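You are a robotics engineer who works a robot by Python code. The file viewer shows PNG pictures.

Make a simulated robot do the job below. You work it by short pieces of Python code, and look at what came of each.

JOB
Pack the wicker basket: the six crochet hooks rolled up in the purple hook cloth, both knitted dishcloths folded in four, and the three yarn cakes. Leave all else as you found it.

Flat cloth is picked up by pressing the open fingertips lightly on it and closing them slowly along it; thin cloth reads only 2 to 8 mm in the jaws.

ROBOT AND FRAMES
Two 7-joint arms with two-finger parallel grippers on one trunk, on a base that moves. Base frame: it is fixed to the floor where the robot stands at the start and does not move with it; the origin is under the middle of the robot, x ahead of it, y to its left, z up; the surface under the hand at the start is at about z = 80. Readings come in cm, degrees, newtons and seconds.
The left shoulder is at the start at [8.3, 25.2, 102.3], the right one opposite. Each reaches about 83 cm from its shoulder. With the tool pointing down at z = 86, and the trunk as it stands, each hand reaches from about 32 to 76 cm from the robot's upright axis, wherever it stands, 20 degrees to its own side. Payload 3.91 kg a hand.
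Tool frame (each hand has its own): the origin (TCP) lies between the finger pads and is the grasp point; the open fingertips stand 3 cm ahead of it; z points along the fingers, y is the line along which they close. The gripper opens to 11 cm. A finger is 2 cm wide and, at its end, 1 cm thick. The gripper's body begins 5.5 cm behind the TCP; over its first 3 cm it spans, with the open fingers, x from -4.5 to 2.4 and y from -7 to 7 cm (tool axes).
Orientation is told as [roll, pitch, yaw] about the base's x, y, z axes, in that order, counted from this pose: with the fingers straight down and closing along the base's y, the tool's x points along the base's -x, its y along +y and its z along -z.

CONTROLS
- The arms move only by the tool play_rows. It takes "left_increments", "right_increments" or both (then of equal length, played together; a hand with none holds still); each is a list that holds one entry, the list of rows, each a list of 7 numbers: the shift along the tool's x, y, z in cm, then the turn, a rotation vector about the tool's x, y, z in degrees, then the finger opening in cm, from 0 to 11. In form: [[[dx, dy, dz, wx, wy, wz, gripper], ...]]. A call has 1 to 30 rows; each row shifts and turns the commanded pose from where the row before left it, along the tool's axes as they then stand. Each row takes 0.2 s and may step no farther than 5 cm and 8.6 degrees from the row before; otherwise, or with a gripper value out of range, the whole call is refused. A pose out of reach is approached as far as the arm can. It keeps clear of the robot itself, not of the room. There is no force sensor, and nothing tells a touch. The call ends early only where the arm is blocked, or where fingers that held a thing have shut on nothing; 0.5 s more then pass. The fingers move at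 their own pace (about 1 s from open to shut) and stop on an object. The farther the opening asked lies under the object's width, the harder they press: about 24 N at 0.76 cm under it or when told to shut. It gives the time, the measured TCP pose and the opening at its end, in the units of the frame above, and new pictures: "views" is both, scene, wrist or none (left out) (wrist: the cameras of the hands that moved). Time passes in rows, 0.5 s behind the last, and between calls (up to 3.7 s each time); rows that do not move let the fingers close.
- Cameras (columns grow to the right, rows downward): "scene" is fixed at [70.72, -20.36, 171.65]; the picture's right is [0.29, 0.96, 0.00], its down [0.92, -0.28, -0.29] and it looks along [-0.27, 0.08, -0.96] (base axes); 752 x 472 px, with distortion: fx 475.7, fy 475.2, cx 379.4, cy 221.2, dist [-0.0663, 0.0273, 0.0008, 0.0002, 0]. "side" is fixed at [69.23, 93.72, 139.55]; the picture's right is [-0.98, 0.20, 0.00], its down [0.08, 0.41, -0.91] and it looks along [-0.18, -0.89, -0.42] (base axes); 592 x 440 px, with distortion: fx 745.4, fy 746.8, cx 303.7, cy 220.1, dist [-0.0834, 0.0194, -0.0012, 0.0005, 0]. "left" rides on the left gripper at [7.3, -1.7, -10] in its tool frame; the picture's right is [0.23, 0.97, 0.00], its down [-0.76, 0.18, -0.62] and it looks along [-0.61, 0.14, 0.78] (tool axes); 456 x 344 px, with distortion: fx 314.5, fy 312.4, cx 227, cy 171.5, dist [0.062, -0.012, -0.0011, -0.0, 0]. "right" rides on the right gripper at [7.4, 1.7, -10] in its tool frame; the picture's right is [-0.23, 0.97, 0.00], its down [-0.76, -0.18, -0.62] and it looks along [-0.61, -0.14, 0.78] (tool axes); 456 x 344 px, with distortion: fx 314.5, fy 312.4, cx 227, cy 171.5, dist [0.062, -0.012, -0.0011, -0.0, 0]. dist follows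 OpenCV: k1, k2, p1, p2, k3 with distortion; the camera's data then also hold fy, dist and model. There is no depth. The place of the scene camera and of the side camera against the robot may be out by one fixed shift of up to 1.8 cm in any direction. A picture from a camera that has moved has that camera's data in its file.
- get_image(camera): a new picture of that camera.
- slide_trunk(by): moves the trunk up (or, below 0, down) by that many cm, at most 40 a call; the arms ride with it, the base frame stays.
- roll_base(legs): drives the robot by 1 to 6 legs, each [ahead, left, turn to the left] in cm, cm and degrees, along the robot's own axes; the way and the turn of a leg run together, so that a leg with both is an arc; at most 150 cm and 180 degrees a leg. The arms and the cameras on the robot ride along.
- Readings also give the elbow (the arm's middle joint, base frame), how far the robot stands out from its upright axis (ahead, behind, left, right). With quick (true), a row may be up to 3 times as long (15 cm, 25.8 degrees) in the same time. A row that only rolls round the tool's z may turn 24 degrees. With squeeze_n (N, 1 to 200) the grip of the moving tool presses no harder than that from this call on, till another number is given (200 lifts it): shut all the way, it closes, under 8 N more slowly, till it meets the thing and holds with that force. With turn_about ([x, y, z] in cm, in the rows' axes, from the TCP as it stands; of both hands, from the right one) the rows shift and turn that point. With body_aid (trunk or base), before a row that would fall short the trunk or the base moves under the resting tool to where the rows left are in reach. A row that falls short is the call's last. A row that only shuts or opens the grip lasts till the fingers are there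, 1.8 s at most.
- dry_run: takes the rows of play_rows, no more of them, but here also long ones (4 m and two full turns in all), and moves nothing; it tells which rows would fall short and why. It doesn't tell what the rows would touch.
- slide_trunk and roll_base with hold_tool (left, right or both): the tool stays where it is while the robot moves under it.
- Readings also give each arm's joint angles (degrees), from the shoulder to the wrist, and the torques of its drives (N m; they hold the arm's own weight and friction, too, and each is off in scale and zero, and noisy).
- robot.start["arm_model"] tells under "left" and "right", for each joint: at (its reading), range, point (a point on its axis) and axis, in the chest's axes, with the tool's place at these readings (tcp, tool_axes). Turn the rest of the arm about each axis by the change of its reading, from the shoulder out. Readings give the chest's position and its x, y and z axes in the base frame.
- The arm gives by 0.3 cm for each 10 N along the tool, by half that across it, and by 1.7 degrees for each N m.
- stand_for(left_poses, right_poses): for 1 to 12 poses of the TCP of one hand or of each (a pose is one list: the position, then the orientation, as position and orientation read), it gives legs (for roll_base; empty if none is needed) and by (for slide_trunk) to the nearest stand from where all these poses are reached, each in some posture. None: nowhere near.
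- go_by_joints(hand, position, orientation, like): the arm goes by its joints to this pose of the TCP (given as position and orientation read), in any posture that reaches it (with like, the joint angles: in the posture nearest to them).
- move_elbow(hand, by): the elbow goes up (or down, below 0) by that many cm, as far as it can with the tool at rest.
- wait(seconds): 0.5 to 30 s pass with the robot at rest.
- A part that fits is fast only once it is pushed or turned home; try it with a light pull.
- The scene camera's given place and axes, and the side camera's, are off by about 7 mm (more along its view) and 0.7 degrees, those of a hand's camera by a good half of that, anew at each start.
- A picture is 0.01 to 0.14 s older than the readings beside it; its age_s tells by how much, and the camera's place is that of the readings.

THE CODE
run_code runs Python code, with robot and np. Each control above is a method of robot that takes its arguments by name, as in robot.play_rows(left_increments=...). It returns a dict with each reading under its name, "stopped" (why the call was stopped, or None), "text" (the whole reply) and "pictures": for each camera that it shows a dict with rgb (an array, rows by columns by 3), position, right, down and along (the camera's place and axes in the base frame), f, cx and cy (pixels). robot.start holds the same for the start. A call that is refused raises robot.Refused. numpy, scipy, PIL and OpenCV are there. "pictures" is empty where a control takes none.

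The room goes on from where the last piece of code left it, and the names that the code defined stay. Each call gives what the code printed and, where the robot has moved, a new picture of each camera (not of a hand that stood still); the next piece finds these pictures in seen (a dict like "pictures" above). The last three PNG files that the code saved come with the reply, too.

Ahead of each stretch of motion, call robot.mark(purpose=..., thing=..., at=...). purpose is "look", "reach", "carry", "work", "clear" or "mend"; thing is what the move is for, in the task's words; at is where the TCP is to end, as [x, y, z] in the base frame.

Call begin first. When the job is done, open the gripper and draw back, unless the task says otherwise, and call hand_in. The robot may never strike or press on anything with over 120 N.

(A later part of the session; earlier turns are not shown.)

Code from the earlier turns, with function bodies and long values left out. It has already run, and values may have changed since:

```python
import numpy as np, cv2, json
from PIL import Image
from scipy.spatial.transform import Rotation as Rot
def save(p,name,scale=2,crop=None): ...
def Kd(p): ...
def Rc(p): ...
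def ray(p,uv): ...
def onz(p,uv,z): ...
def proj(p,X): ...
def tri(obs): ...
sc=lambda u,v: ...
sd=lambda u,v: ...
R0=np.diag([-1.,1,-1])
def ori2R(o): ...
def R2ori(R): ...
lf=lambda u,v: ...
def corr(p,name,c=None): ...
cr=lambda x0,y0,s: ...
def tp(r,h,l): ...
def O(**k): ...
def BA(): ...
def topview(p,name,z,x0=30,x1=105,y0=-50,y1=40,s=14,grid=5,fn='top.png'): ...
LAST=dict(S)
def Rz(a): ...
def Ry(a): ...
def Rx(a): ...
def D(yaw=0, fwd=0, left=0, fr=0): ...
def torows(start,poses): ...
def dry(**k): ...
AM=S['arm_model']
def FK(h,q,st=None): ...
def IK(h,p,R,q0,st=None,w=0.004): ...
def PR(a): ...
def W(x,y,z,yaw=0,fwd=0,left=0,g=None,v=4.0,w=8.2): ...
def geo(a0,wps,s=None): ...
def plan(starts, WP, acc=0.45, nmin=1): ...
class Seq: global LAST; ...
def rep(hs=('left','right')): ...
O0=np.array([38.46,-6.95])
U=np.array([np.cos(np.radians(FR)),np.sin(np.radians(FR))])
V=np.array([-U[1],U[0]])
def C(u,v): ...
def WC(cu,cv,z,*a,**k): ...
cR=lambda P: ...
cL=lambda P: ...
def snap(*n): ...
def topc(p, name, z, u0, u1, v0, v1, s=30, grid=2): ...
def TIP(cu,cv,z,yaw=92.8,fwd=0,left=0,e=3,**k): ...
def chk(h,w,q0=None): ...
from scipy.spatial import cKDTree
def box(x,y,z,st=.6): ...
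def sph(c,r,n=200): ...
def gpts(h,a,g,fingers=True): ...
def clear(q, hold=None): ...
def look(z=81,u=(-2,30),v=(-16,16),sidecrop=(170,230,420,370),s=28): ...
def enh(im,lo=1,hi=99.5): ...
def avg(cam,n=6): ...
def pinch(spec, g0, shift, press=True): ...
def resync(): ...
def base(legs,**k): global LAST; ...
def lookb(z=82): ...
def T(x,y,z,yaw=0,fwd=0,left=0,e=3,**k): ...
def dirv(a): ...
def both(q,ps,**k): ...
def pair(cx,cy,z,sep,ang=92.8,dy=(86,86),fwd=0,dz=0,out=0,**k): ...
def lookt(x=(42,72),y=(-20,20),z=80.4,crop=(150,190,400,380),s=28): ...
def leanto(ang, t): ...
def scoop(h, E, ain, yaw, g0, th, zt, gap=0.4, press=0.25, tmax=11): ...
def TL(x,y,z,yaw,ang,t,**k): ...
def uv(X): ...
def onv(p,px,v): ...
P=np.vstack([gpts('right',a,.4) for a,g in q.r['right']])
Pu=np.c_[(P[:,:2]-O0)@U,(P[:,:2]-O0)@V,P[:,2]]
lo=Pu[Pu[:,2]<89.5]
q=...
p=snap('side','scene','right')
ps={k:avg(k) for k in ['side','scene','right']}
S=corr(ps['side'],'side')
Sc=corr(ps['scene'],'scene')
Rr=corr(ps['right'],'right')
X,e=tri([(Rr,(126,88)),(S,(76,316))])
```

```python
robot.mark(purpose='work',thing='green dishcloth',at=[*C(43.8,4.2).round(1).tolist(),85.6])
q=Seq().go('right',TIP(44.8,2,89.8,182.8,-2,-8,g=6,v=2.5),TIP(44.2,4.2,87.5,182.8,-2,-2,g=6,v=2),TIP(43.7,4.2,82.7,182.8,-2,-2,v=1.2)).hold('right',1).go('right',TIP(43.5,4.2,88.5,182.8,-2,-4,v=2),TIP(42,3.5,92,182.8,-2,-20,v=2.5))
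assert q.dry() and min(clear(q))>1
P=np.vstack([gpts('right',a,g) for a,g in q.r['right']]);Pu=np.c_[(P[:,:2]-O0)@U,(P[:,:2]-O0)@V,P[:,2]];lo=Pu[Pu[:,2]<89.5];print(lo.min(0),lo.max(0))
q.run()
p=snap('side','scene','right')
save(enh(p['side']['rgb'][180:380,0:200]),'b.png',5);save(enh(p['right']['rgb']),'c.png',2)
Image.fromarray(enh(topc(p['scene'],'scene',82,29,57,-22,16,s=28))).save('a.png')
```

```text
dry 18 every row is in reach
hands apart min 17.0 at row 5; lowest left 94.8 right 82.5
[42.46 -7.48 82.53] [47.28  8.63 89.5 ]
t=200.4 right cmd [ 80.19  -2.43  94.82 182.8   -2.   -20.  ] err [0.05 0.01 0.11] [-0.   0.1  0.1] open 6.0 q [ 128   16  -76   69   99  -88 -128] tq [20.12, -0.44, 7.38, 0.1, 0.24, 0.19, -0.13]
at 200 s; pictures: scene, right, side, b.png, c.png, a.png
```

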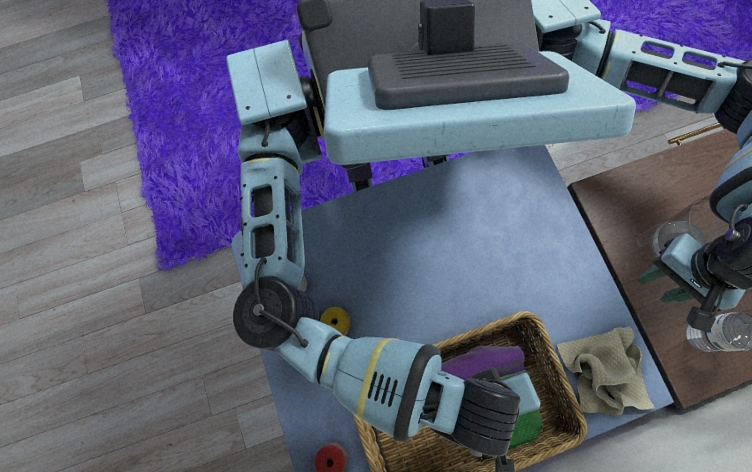

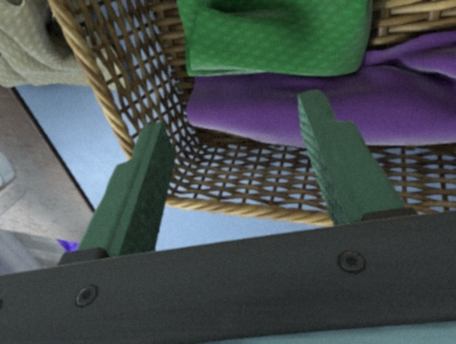

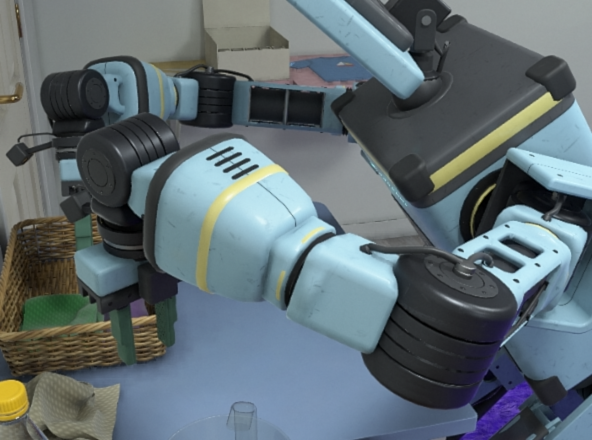

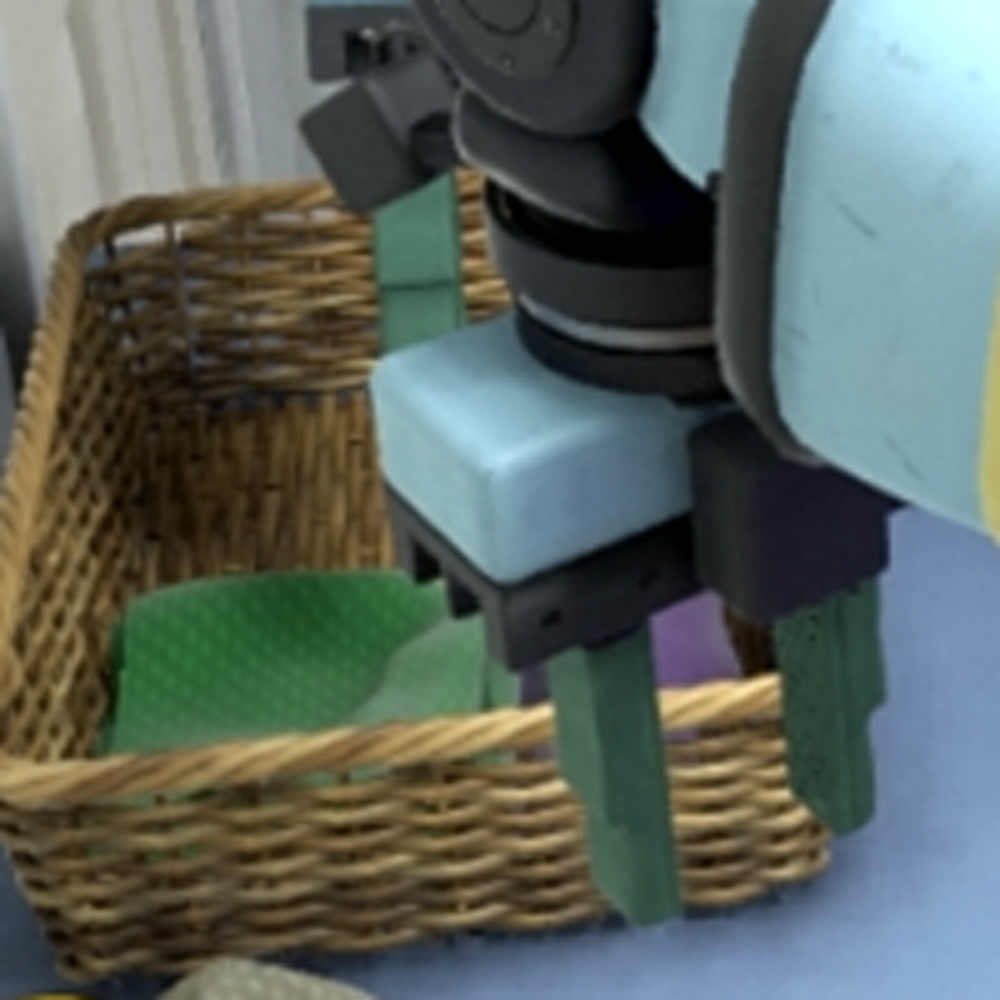

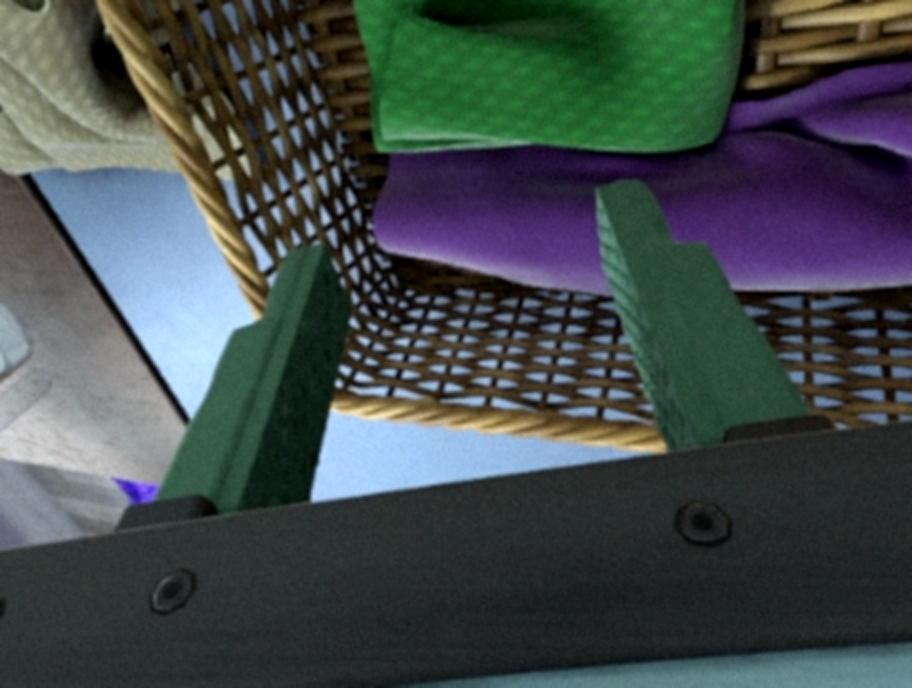

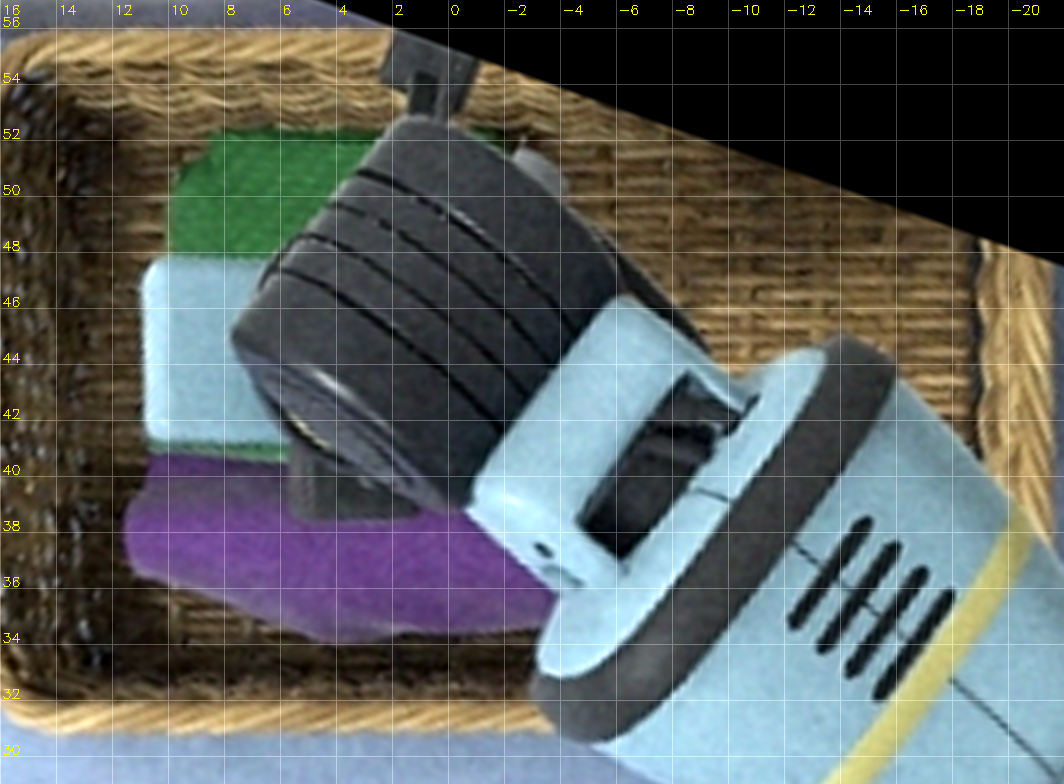

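```python
ps={k:avg(k,8) for k in ['side','scene','left','right']}
save(enh(ps['scene']['rgb'][310:430,545:675]),'a.png',8)
save(enh(ps['side']['rgb'][350:440,0:150]),'b.png',8)
Image.fromarray(enh(topview(ps['scene'],'scene',80.6,70,96,6,34,s=36,grid=2,fn=None))).save('c.png')
S=corr(ps['side'],'side');Sc=corr(ps['scene'],'scene')
```

```text
at 200 s; pictures: a.png, b.png, c.png
```

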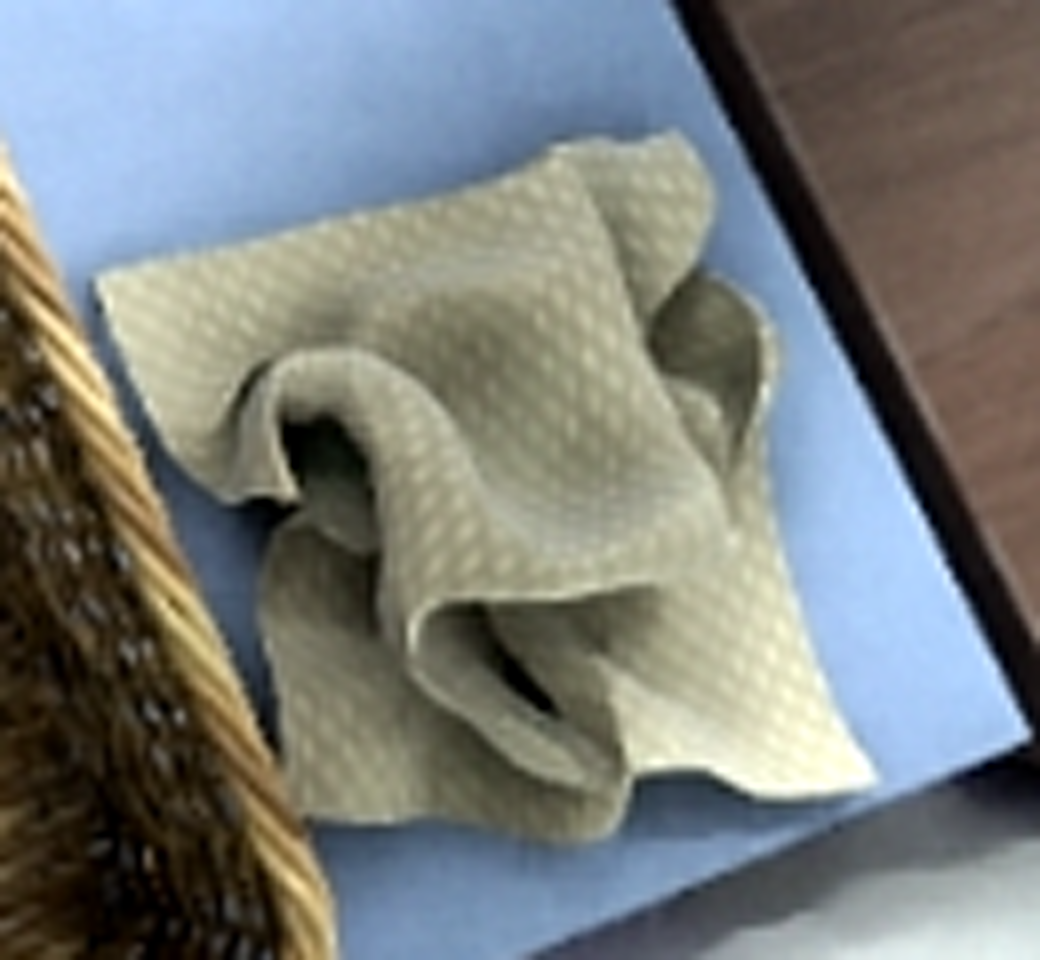

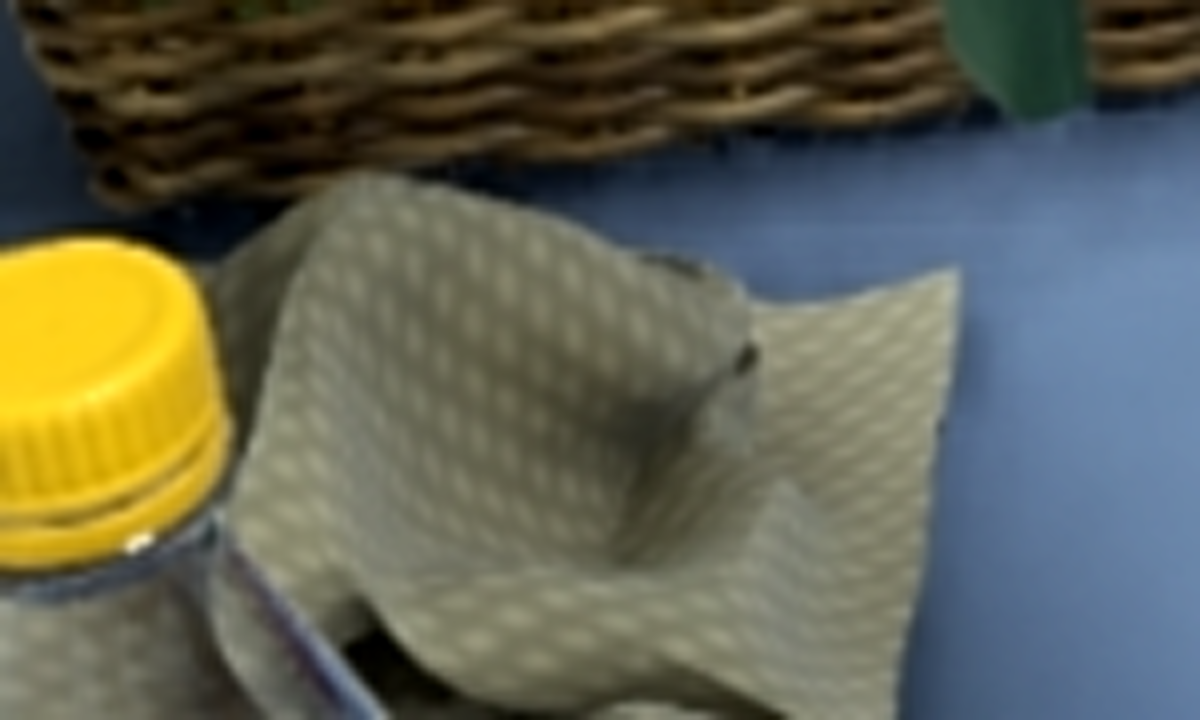

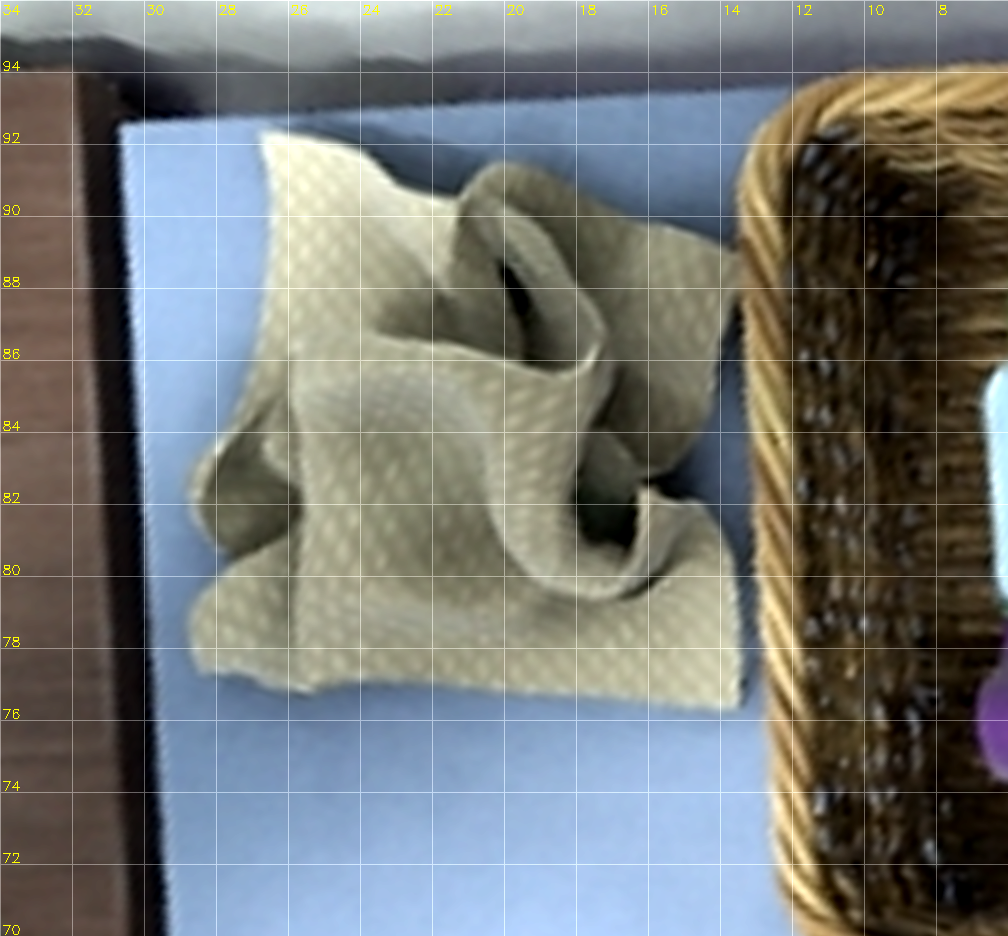

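```python
def armroom(h,w,q0=None):
    qq,e,pts=chk(h,w,q0)
    el,wr=pts[3],pts[5];seg=el+np.linspace(0,1,30)[:,None]*(wr-el);sh=pts[1];seg2=sh+np.linspace(0,1,30)[:,None]*(el-sh)
    def dcyl(P,c,r,top):
        dr=np.maximum(np.linalg.norm(P[:,:2]-c,axis=1)-r,0);dz=np.maximum(P[:,2]-top,0);return np.hypot(dr,dz).min()
    print(h,'err %.2f'%e,'q',qq.round(),'elbow',el.round(),'wrist',wr.round(),'axis-jug %.1f bottle %.1f'%(dcyl(np.vstack([seg,seg2]),[65.5,45],7,95),dcyl(seg,[83,42.5],3.5,100)))
    return qq
for l in (0,5,10):
    armroom('left',T(78.5,27.4,80,92.8,-5,l))
for f,l in ((-5,0),(-5,-5),(-5,-10),(-8,-8)):
    armroom('right',T(77.6,14.6,80,92.8,f,l))
print(AM['left']['range'],AM['right']['range'])
wl=T(78.5,27.4,80,92.8,-5,8);wr=T(77.6,14.6,80,92.8,-5,-8)
print(cKDTree(gpts('left',wl['a'],3.2)).query(gpts('right',wr['a'],3.2))[0].min())
for yl,yr in ((120,92.8),(92.8,120),(60,92.8),(60,110),(135,92.8),(50,92.8),(92.8,70)):
    wl=T(78.5,27.4,80,yl,-4,4);wr=T(77.6,14.6,80,yr,-5,-6)
    print(yl,yr,cKDTree(gpts('left',wl['a'],3.2)).query(gpts('right',wr['a'],3.2))[0].min())
```

```text
left err 0.00 q [128.  45. -95.  90. -91.  84. -42.] elbow [ 53.  47. 103.] wrist [ 77.  27. 102.] axis-jug 7.7 bottle 12.5
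left err 0.00 q [126.  47. -93.  90. -89.  81. -45.] elbow [ 52.  48. 103.] wrist [ 77.  29. 102.] axis-jug 7.3 bottle 11.2
left err 0.00 q [125.  50. -91.  90. -86.  78. -48.] elbow [ 51.  49. 102.] wrist [ 76.  31. 102.] axis-jug 6.8 bottle 9.7
right err 0.01 q [124. -21. -90.  38.  86. -87. -34.] elbow [ 57. -10. 102.] wrist [ 76.  15. 102.] axis-jug 26.1 bottle 25.5
right err 0.01 q [123. -16. -88.  45.  86. -84. -32.] elbow [ 58. -13. 102.] wrist [ 76.  13. 102.] axis-jug 27.9 bottle 27.3
right err 0.01 q [122. -12. -87.  51.  86. -80. -30.] elbow [ 59. -15. 101.] wrist [ 76.  11. 102.] axis-jug 29.6 bottle 29.1
right err 0.01 q [122. -12. -87.  54.  82. -81. -28.] elbow [ 59. -15. 101.] wrist [ 75.  11. 102.] axis-jug 28.6 bottle 28.7
[[-66.0, 170.0], [-23.0, 147.0], [-147.0, 147.0], [2.0, 144.0], [-164.0, 164.0], [-115.0, 115.0], [-172.0, 172.0]] [[-66.0, 170.0], [-23.0, 147.0], [-147.0, 147.0], [2.0, 144.0], [-164.0, 164.0], [-115.0, 115.0], [-172.0, 172.0]]
2.6014930829204626
120 92.8 4.61473743477501
92.8 120 0.44937190108441105
60 92.8 1.0188137215991235
60 110 0.9801154253046952
135 92.8 3.792400422563155
50 92.8 1.6113250468434965
92.8 70 1.6267775234830906
at 200 s; pictures: none, as the robot has not moved
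```

```python
robot.mark(purpose='reach',thing='beige dishcloth',at=[78.0,27.5,83.0])
r=robot.move_elbow(hand='left',by=7);LAST={**LAST,**r};print(r['stopped'],r['left_elbow'],r['left_joint angles'],r['left_position'])
armroom('left',T(78.5,27.4,80,92.8,-5,7))
q=Seq().both([T(75,27,92,106,-3,6,g=3.2,v=3),T(77.3,27.2,86.5,92.8,-5,7,g=3.2,v=2.5)],[T(78,7,93,135,-5,-14,g=3.0,v=3),T(76.5,13.2,90.5,92.8,-6,-10,g=3.0,v=2.5)])
ok=q.dry();d=clear(q);print(np.round(d,1))
```

```text
None [47.29, 48.3, 115.7] [161.8, 48.0, -116.5, 96.5, -62.2, 86.5, -17.7] [71.79, 27.79, 98.06]
left err 0.00 q [ 143.   45. -119.   90.  -74.   67.  -48.] elbow [ 52.  47. 109.] wrist [ 76.  30. 102.] axis-jug 9.6 bottle 10.7
dry 13 every row is in reach
hands apart min 3.2 at row 12; lowest left 86.2 right 90.1
[19.6 17.4 15.3 13.4 11.6 10.2  8.9  7.9  7.1  6.   4.6  3.6  3.2]
at 202 s; pictures: scene, side
```

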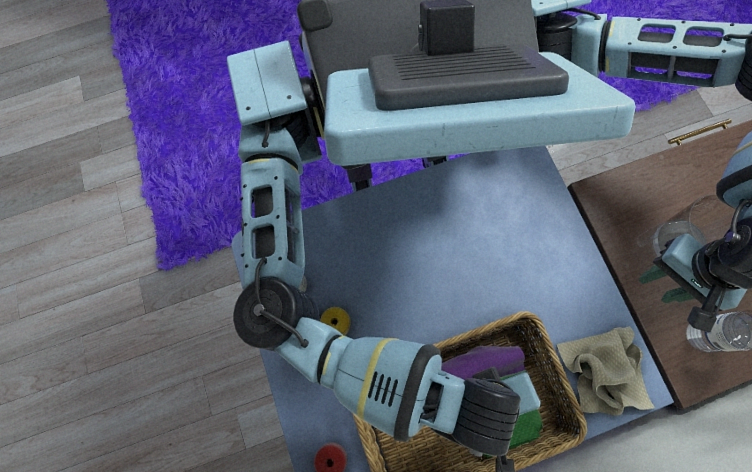

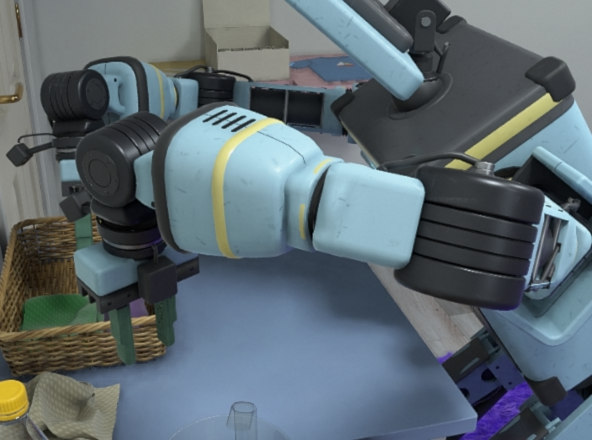

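```python
PS0=ps;S0,Sc0=S,Sc
print(tri([(Sc0,(556.8,344.2)),(S0,(119.4,383.1))]))
q.run()
pl=avg('left');pr=avg('right')
save(enh(pl['rgb']),'a.png',2.4);save(enh(pr['rgb']),'b.png',2.4)
print(LAST['left_elbow'])
```

```text
(array([76.29, 13.5 , 80.85]), [0.05, 0.05])
t=204.9 left cmd [77.02 27.55 89.47 92.8  -5.    7.  ] err [ 0.01  0.06 -0.03] [-0.13  0.03  0.11] open 3.23 q [ 144   48 -108   92  -76   78  -46] tq [15.66, -3.56, 7.01, -0.39, 0.1, -0.53, 0.26]
t=204.9 right cmd [ 76.22  12.66  93.44  92.8   -6.   -10.  ] err [-0.01  0.07 -0.04] [-0.04 -0.11  0.03] open 2.99 q [134  -8 -86  57  96 -86 -27] tq [19.34, 1.67, 6.83, -0.73, -0.08, 0.17, -0.09]
[50.53, 48.21, 109.41]
at 205 s; pictures: scene, right, left, side, a.png, b.png
```

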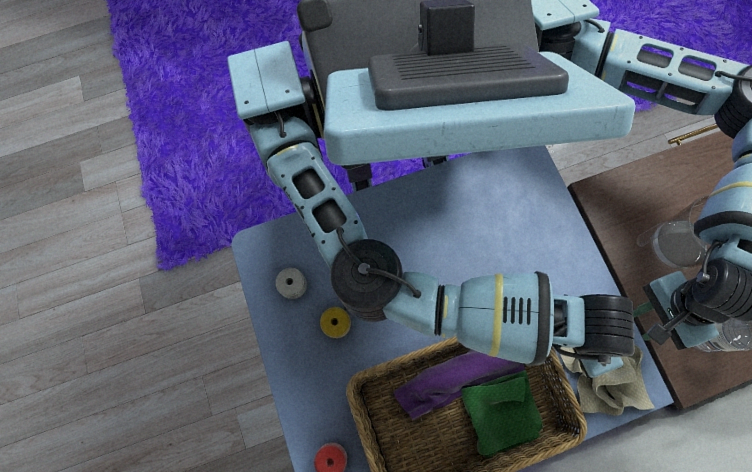

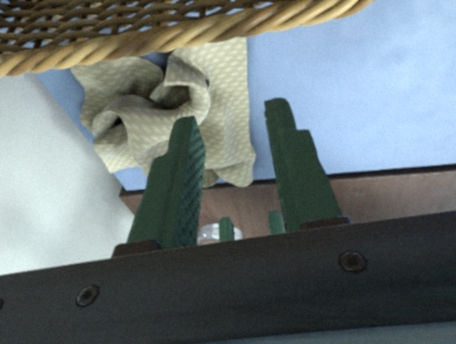

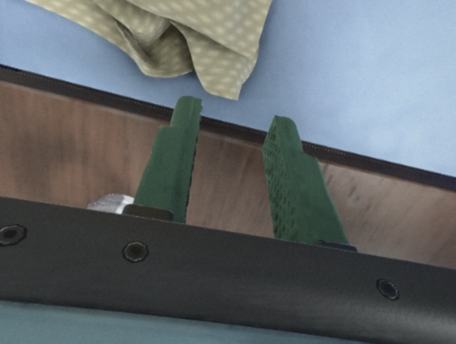

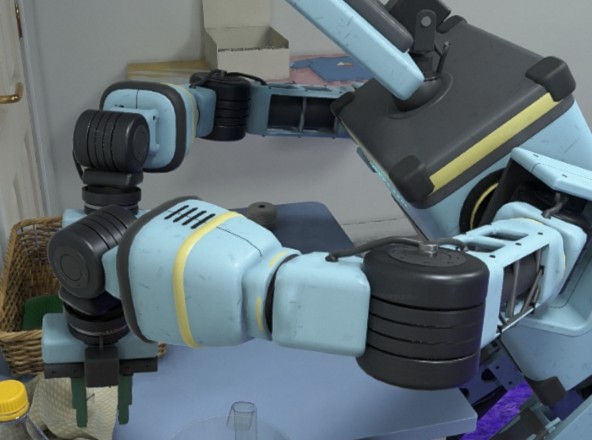

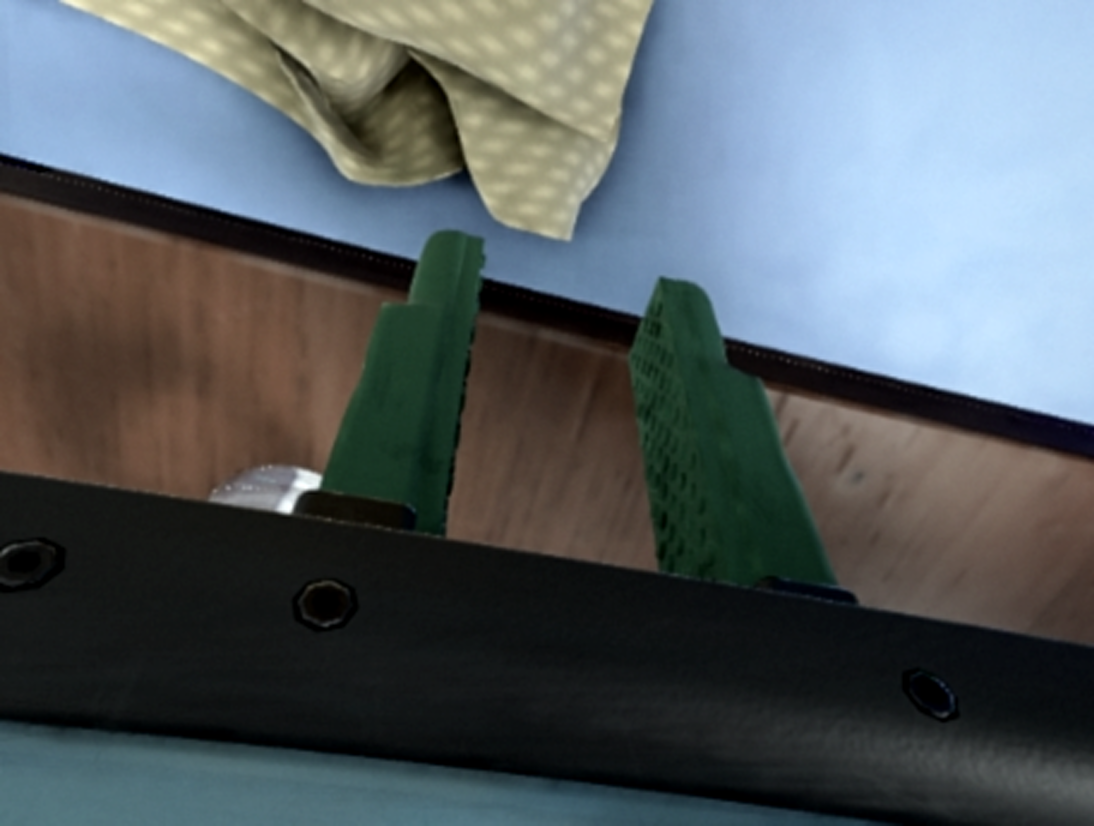

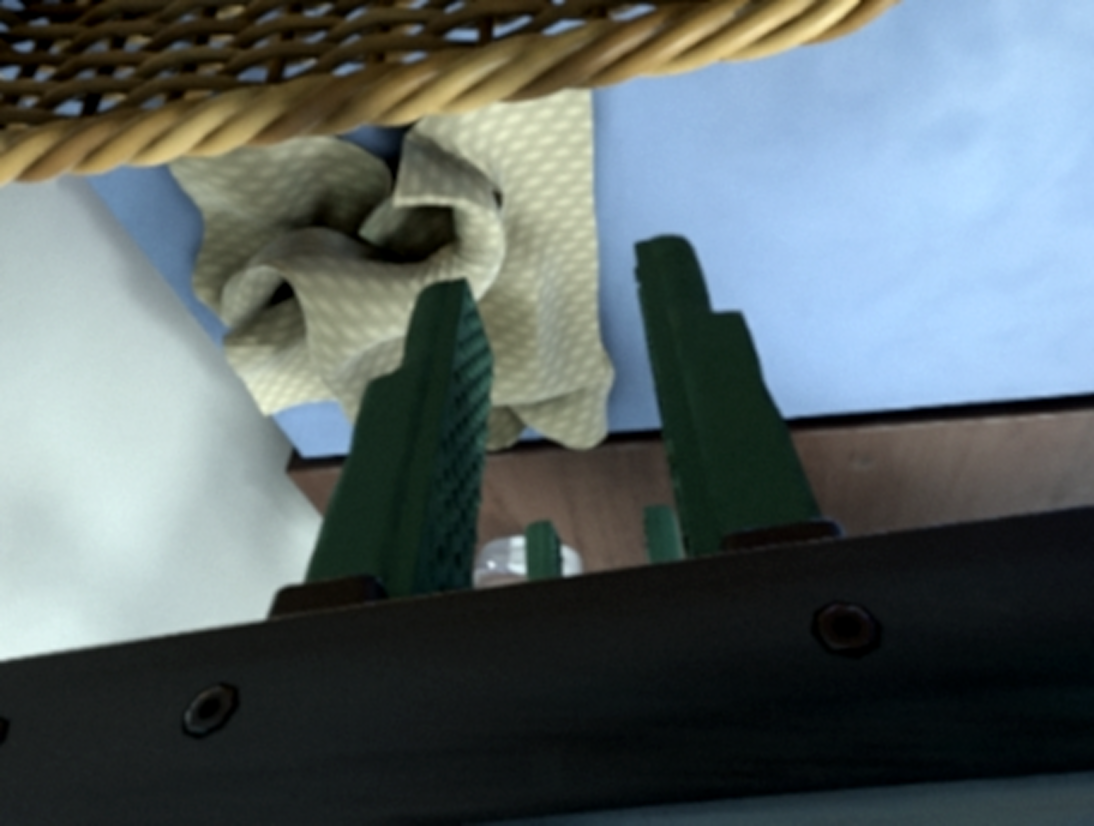

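```python
Lw=corr(pl,'left');Rw=corr(pr,'right')
save(enh(pl['rgb'][0:120,130:290]),'a.png',7);save(enh(PS0['scene']['rgb'][318:368,600:655]),'b.png',18);save(enh(pr['rgb'][130:200,190:270]),'c.png',12)
for name,lp in [('tip',(238.3,99.2)),('p1',(206,90.5)),('p2',(252,73)),('p3',(258.5,55)),('p4',(171,21.5)),('p5',(196,71))]:
    print(name)
    for z in (80.2,81,82,83,84):
        X=onz(Lw,lp,z);print('  ',X.round(1),((proj(Sc0,X)[0]-[600,318]+.5)*18).round(),((proj(Rw,X)[0]-[190,130]+.5)*12).round())
```

```text
tip
   [77.  28.  80.2] [464. 137.] [794. 476.]
   [77.1 27.7 81. ] [481. 142.] [783. 528.]
   [77.1 27.4 82. ] [504. 149.] [769. 596.]
   [77.2 27.1 83. ] [526. 156.] [754. 669.]
   [77.3 26.8 84. ] [550. 163.] [737. 746.]
p1
   [79.2 28.1 80.2] [553. 329.] [545. 496.]
   [79.1 27.8 81. ] [568. 328.] [539. 547.]
   [79.1 27.5 82. ] [587. 328.] [531. 614.]
   [79.  27.2 83. ] [606. 327.] [523. 686.]
   [79.  26.8 84. ] [625. 326.] [514. 761.]
p2
   [76.7 26.2 80.2] [300. 159.] [809. 326.]
   [76.8 26.  81. ] [322. 164.] [798. 384.]
   [76.8 25.8 82. ] [351. 170.] [782. 459.]
   [76.9 25.5 83. ] [381. 176.] [766. 538.]
   [77.  25.3 84. ] [411. 183.] [749. 623.]
p3
   [76.7 25.1 80.2] [206. 187.] [800. 230.]
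   [76.7 24.9 81. ] [232. 191.] [788. 291.]
   [76.8 24.8 82. ] [265. 196.] [772. 371.]
   [76.9 24.6 83. ] [298. 201.] [756. 455.]
   [77.  24.4 84. ] [332. 206.] [739. 544.]
p4
   [82.1 24.8 80.2] [392. 689.] [132. 256.]
   [81.9 24.7 81. ] [412. 677.] [133. 315.]
   [81.7 24.5 82. ] [437. 661.] [135. 392.]
   [81.5 24.4 83. ] [463. 645.] [138. 474.]
   [81.4 24.2 84. ] [490. 629.] [140. 560.]
p5
   [80.  27.1 80.2] [504. 439.] [423. 426.]
   [80.  26.9 81. ] [521. 435.] [419. 479.]
   [79.9 26.6 82. ] [542. 430.] [414. 549.]
   [79.8 26.3 83. ] [563. 424.] [409. 623.]
   [79.7 26.  84. ] [584. 418.] [403. 702.]
at 205 s; pictures: a.png, b.png, c.png
```

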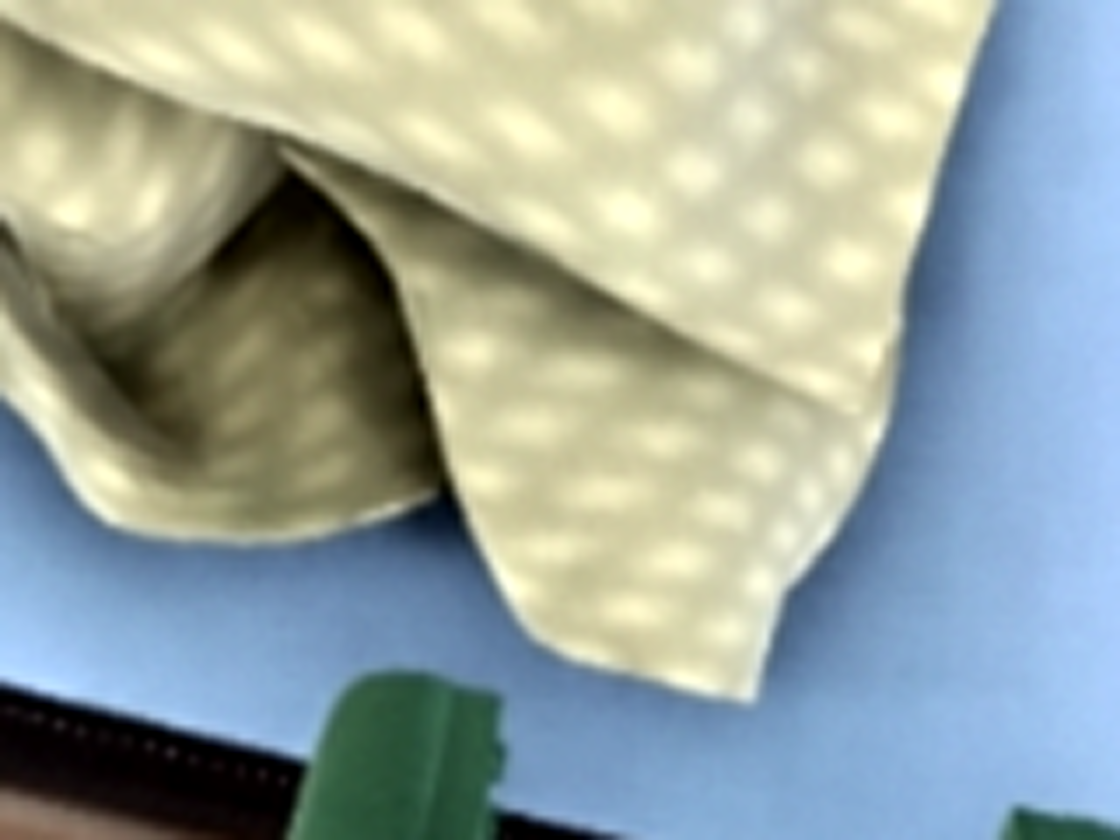

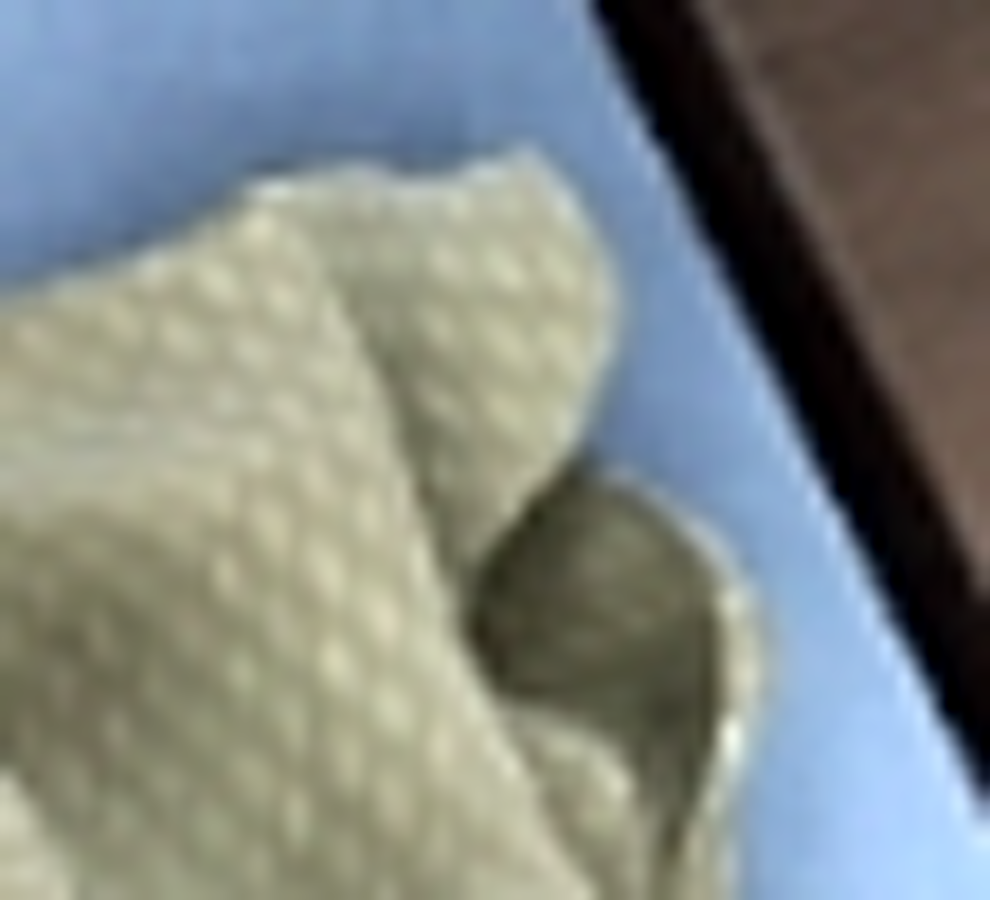

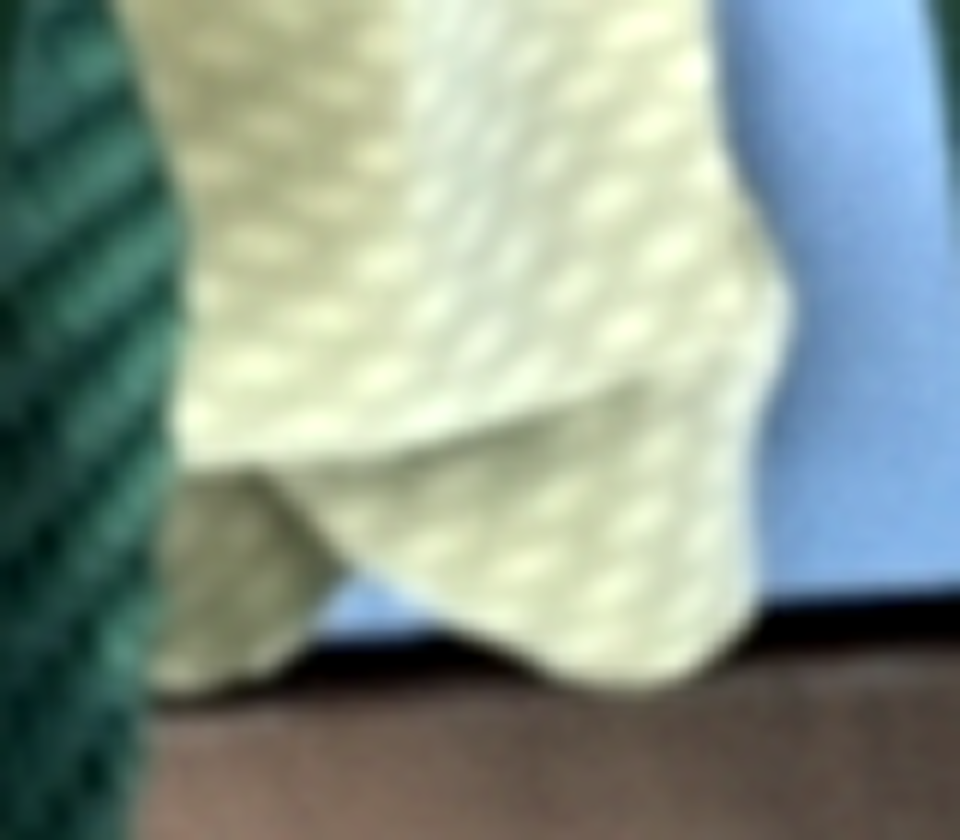

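```python
def scoop2(h,E,ain,yaw,g0,th,zt,gap=.4,press=.25,tmax=11,extra=(0,0)):
    d=dirv(ain);I=np.array(E)+d*(g0-gap)
    def pose(g,**k):
        t=min(tmax,np.degrees(np.arctan(th/(g+.8))));f,l=leanto(ain+180,t);c=I-d*g/2
        return T(c[0],c[1],zt+th-np.sin(np.radians(t))*(g/2+.1)-press+np.sin(np.radians(np.hypot(*extra)))*.7,yaw,f+extra[0],l+extra[1],**k)
    w0=pose(g0,v=.8);up=dict(w0);up['a']=w0['a']+[0,0,1.8,0,0,0];up['g']=g0;up['v']=2
    gs=list(np.arange(g0-.5,.25,-.5))+[0,0,0]
    rows=[(pose(max(g-.3,.5))['a'],float(g)) for g in gs]
    return up,w0,rows
up,w0,rows=scoop2('right',(76.3,14.65),0,90,3.4,.26,80.03,gap=.7,press=.25,extra=(0,-3))
print(up['a'],w0['a'],rows[-1])
robot.mark(purpose='reach',thing='beige dishcloth',at=w0['a'][:3].round(1).tolist())
mid=T(77.2,14.5,87,90.5,-4.5,-5,g=3.4,v=2.5)
q=Seq().both([T(78,28.6,89,92.8,-5,8,v=2.5),T(78.4,29.3,90.5,92.8,-5,8,v=2.5),T(78.5,29.5,91,92.8,-5,8,v=2.5)],[mid,up,w0])
ok=q.dry();d=clear(q);print(np.round(d,1))
P=np.vstack([gpts('right',a,g) for a,g in q.r['right']]);lo=P[P[:,2]<89.2];print(lo.min(0),lo.max(0))
armroom('left',T(78.5,29.5,91,92.8,-5,8))
```

```text
[77.12 14.49 84.76 90.   -3.54 -2.83] [77.12 14.49 82.96 90.   -3.54 -2.83] (array([ 78.19,  14.49,  82.95,  90.  , -10.99,  -2.46]), 0.0)
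dry 8 right hand would fall short: row 2, 3, 4 (row 2: the arm would meet the robot's body; short by 1.1 cm and 2.0 degrees; no clear posture reaches the last pose from here; it does with the base 10.0 cm ahead and 0.0 to the left; it does with the tool turned by [0.0, -15.0, -1.0] degrees about the base axes; with body_aid the robot looks for a place from which the rows are in reach)
hands apart min 2.8 at row 3; lowest left 86.8 right 79.8
[3.3 3.3 3.4 2.8 2.9 3.3 3.6 3.9]
[70.15 11.76 79.75] [83.39 16.6  89.2 ]
left err 0.00 q [ 147.   48. -106.   86.  -72.   83.  -52.] elbow [ 50.  48. 111.] wrist [ 76.  32. 113.] axis-jug 16.3 bottle 15.3
at 205 s; pictures: scene, side
```

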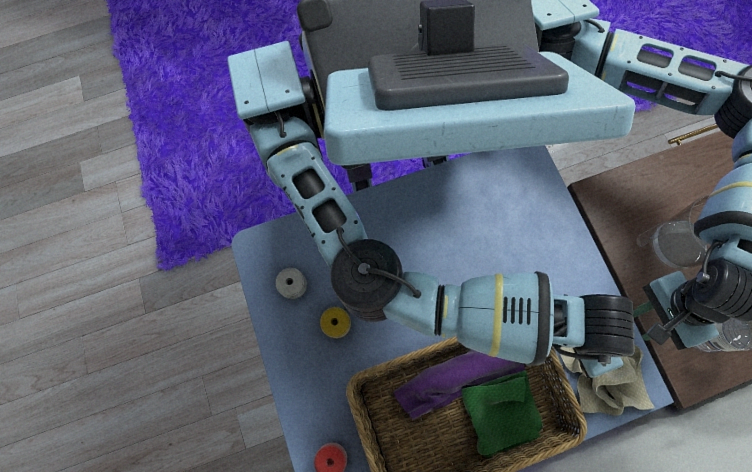

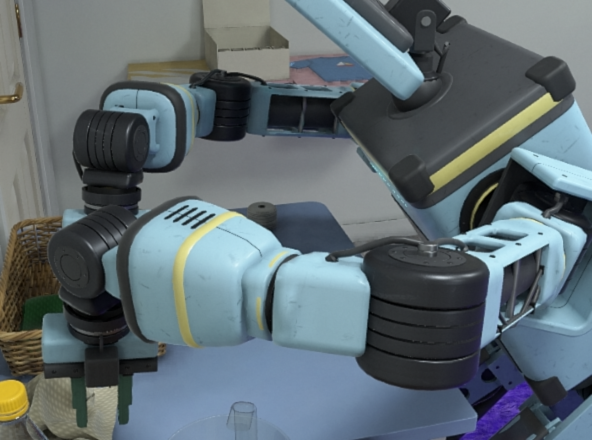

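```python
for dy in (0,5,7,9):
    st=dict(LAST);st['chest position']=(np.array(LAST['chest position'])+[-.5,dy,0]).tolist()
    out=[]
    for w in [w0,T(66,14.5,85,90,-10,-3),T(54,14.5,84,90,-5,-3),T(54,14.5,84,90,-5,-15)]:
        qq,e=IK('right',w['a'][:3],PR(w['a']),LAST['right_joint angles'],st);out.append((qq[[1,3]].round().tolist(),round(e,2)))
    print(dy,out)
print(robot.stand_for(right_poses=[[*w0['a'][:3],*Rot.from_matrix(PR(w0['a'])@R0.T).as_euler('xyz',degrees=True)]])['text'])
```

```text
0 [([-20.0, 38.0], 0.0), ([-8.0, 82.0], 0.0), ([-9.0, 99.0], 0.01), ([-2.0, 108.0], 0.01)]
5 [([-8.0, 55.0], 0.0), ([1.0, 92.0], 0.0), ([-1.0, 109.0], 0.01), ([7.0, 117.0], 0.01)]
7 [([-4.0, 60.0], 0.0), ([4.0, 96.0], 0.0), ([3.0, 113.0], 0.01), ([10.0, 120.0], 0.01)]
9 [([-0.0, 64.0], 0.0), ([8.0, 99.0], 0.0), ([6.0, 116.0], 0.01), ([14.0, 123.0], 0.01)]
legs: [[0.0, -7.5, 0.0], [0.0, 0.0, 30.0]]
by: 0.0
at 205 s; pictures: scene, side
```

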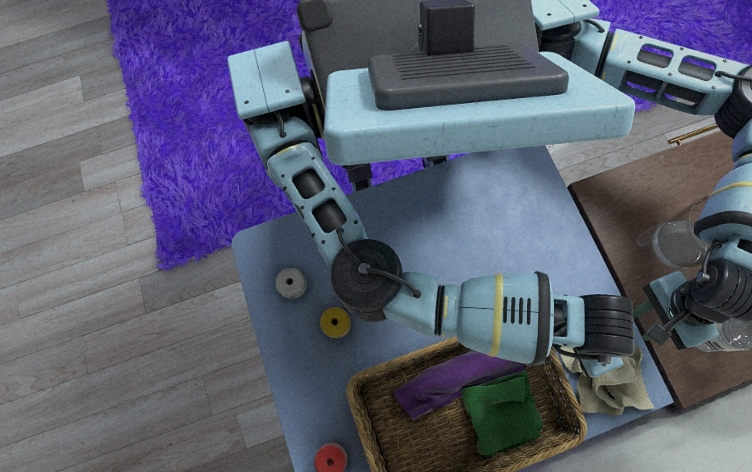

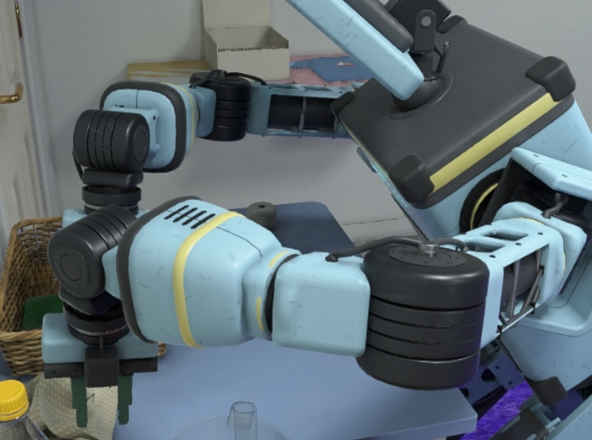

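```python
r=base([[-.5,6,0]],hold_tool='both');print(r['left_elbow'],r['right_elbow'])
q=Seq().both([T(78,28.6,89,92.8,-5,8,v=2.5),T(78.4,29.3,90.5,92.8,-5,8,v=2.5),T(78.5,29.5,91,92.8,-5,8,v=2.5)],[mid,up,w0])
ok=q.dry();d=clear(q);print(np.round(d,1))
armroom('left',T(78.5,29.5,91,92.8,-5,8))
pr=avg('right');save(enh(pr['rgb']),'b.png',2.4)
Rw=corr(pr,'right');print(proj(Rw,[[76.29,13.5,80.85],[76.5,18,80.9]])*2.4)
```

```text
stopped in leg 1: the robot was blocked (the scanner: something stands in the base's way); the commanded pose is now the measured one [18.94, 0.11, 0.1] [25.65, 0.04, 103.28]
t=206.5 left cmd [77.01 27.61 89.46 93.02 -4.99  7.11] err [0. 0. 0.] [ 0. -0.  0.] open 3.23 q [ 144   48 -108   92  -76   78  -46] tq [14.84, -3.06, 6.58, -1.71, 0.08, -0.46, 0.26]
t=206.5 right cmd [76.21 12.71 93.43 92.93 -6.08 -9.97] err [0. 0. 0.] [ 0.  0. -0.] open 2.99 q [134  -8 -86  57  96 -86 -27] tq [19.07, 1.72, 6.78, -1.1, -0.06, 0.15, -0.09]
[50.53, 48.21, 109.41] [59.4, -17.31, 107.71]
dry 8 right hand would fall short: row 2, 3, 4 (row 2: the arm would meet the robot's body; short by 1.1 cm and 2.0 degrees; no clear posture reaches the last pose from here; it does with the base 10.0 cm ahead and 0.0 to the left; it does with the tool turned by [0.0, -15.0, -1.0] degrees about the base axes; with body_aid the robot looks for a place from which the rows are in reach)
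hands apart min 2.8 at row 3; lowest left 86.8 right 79.8
[3.3 3.4 3.4 2.8 2.9 3.3 3.6 3.9]
left err 0.00 q [ 147.   48. -106.   86.  -72.   83.  -52.] elbow [ 50.  48. 111.] wrist [ 76.  32. 113.] axis-jug 16.3 bottle 15.3
[[586.82  73.5 ]
 [597.58 215.53]]
at 207 s; pictures: scene, side, b.png
```

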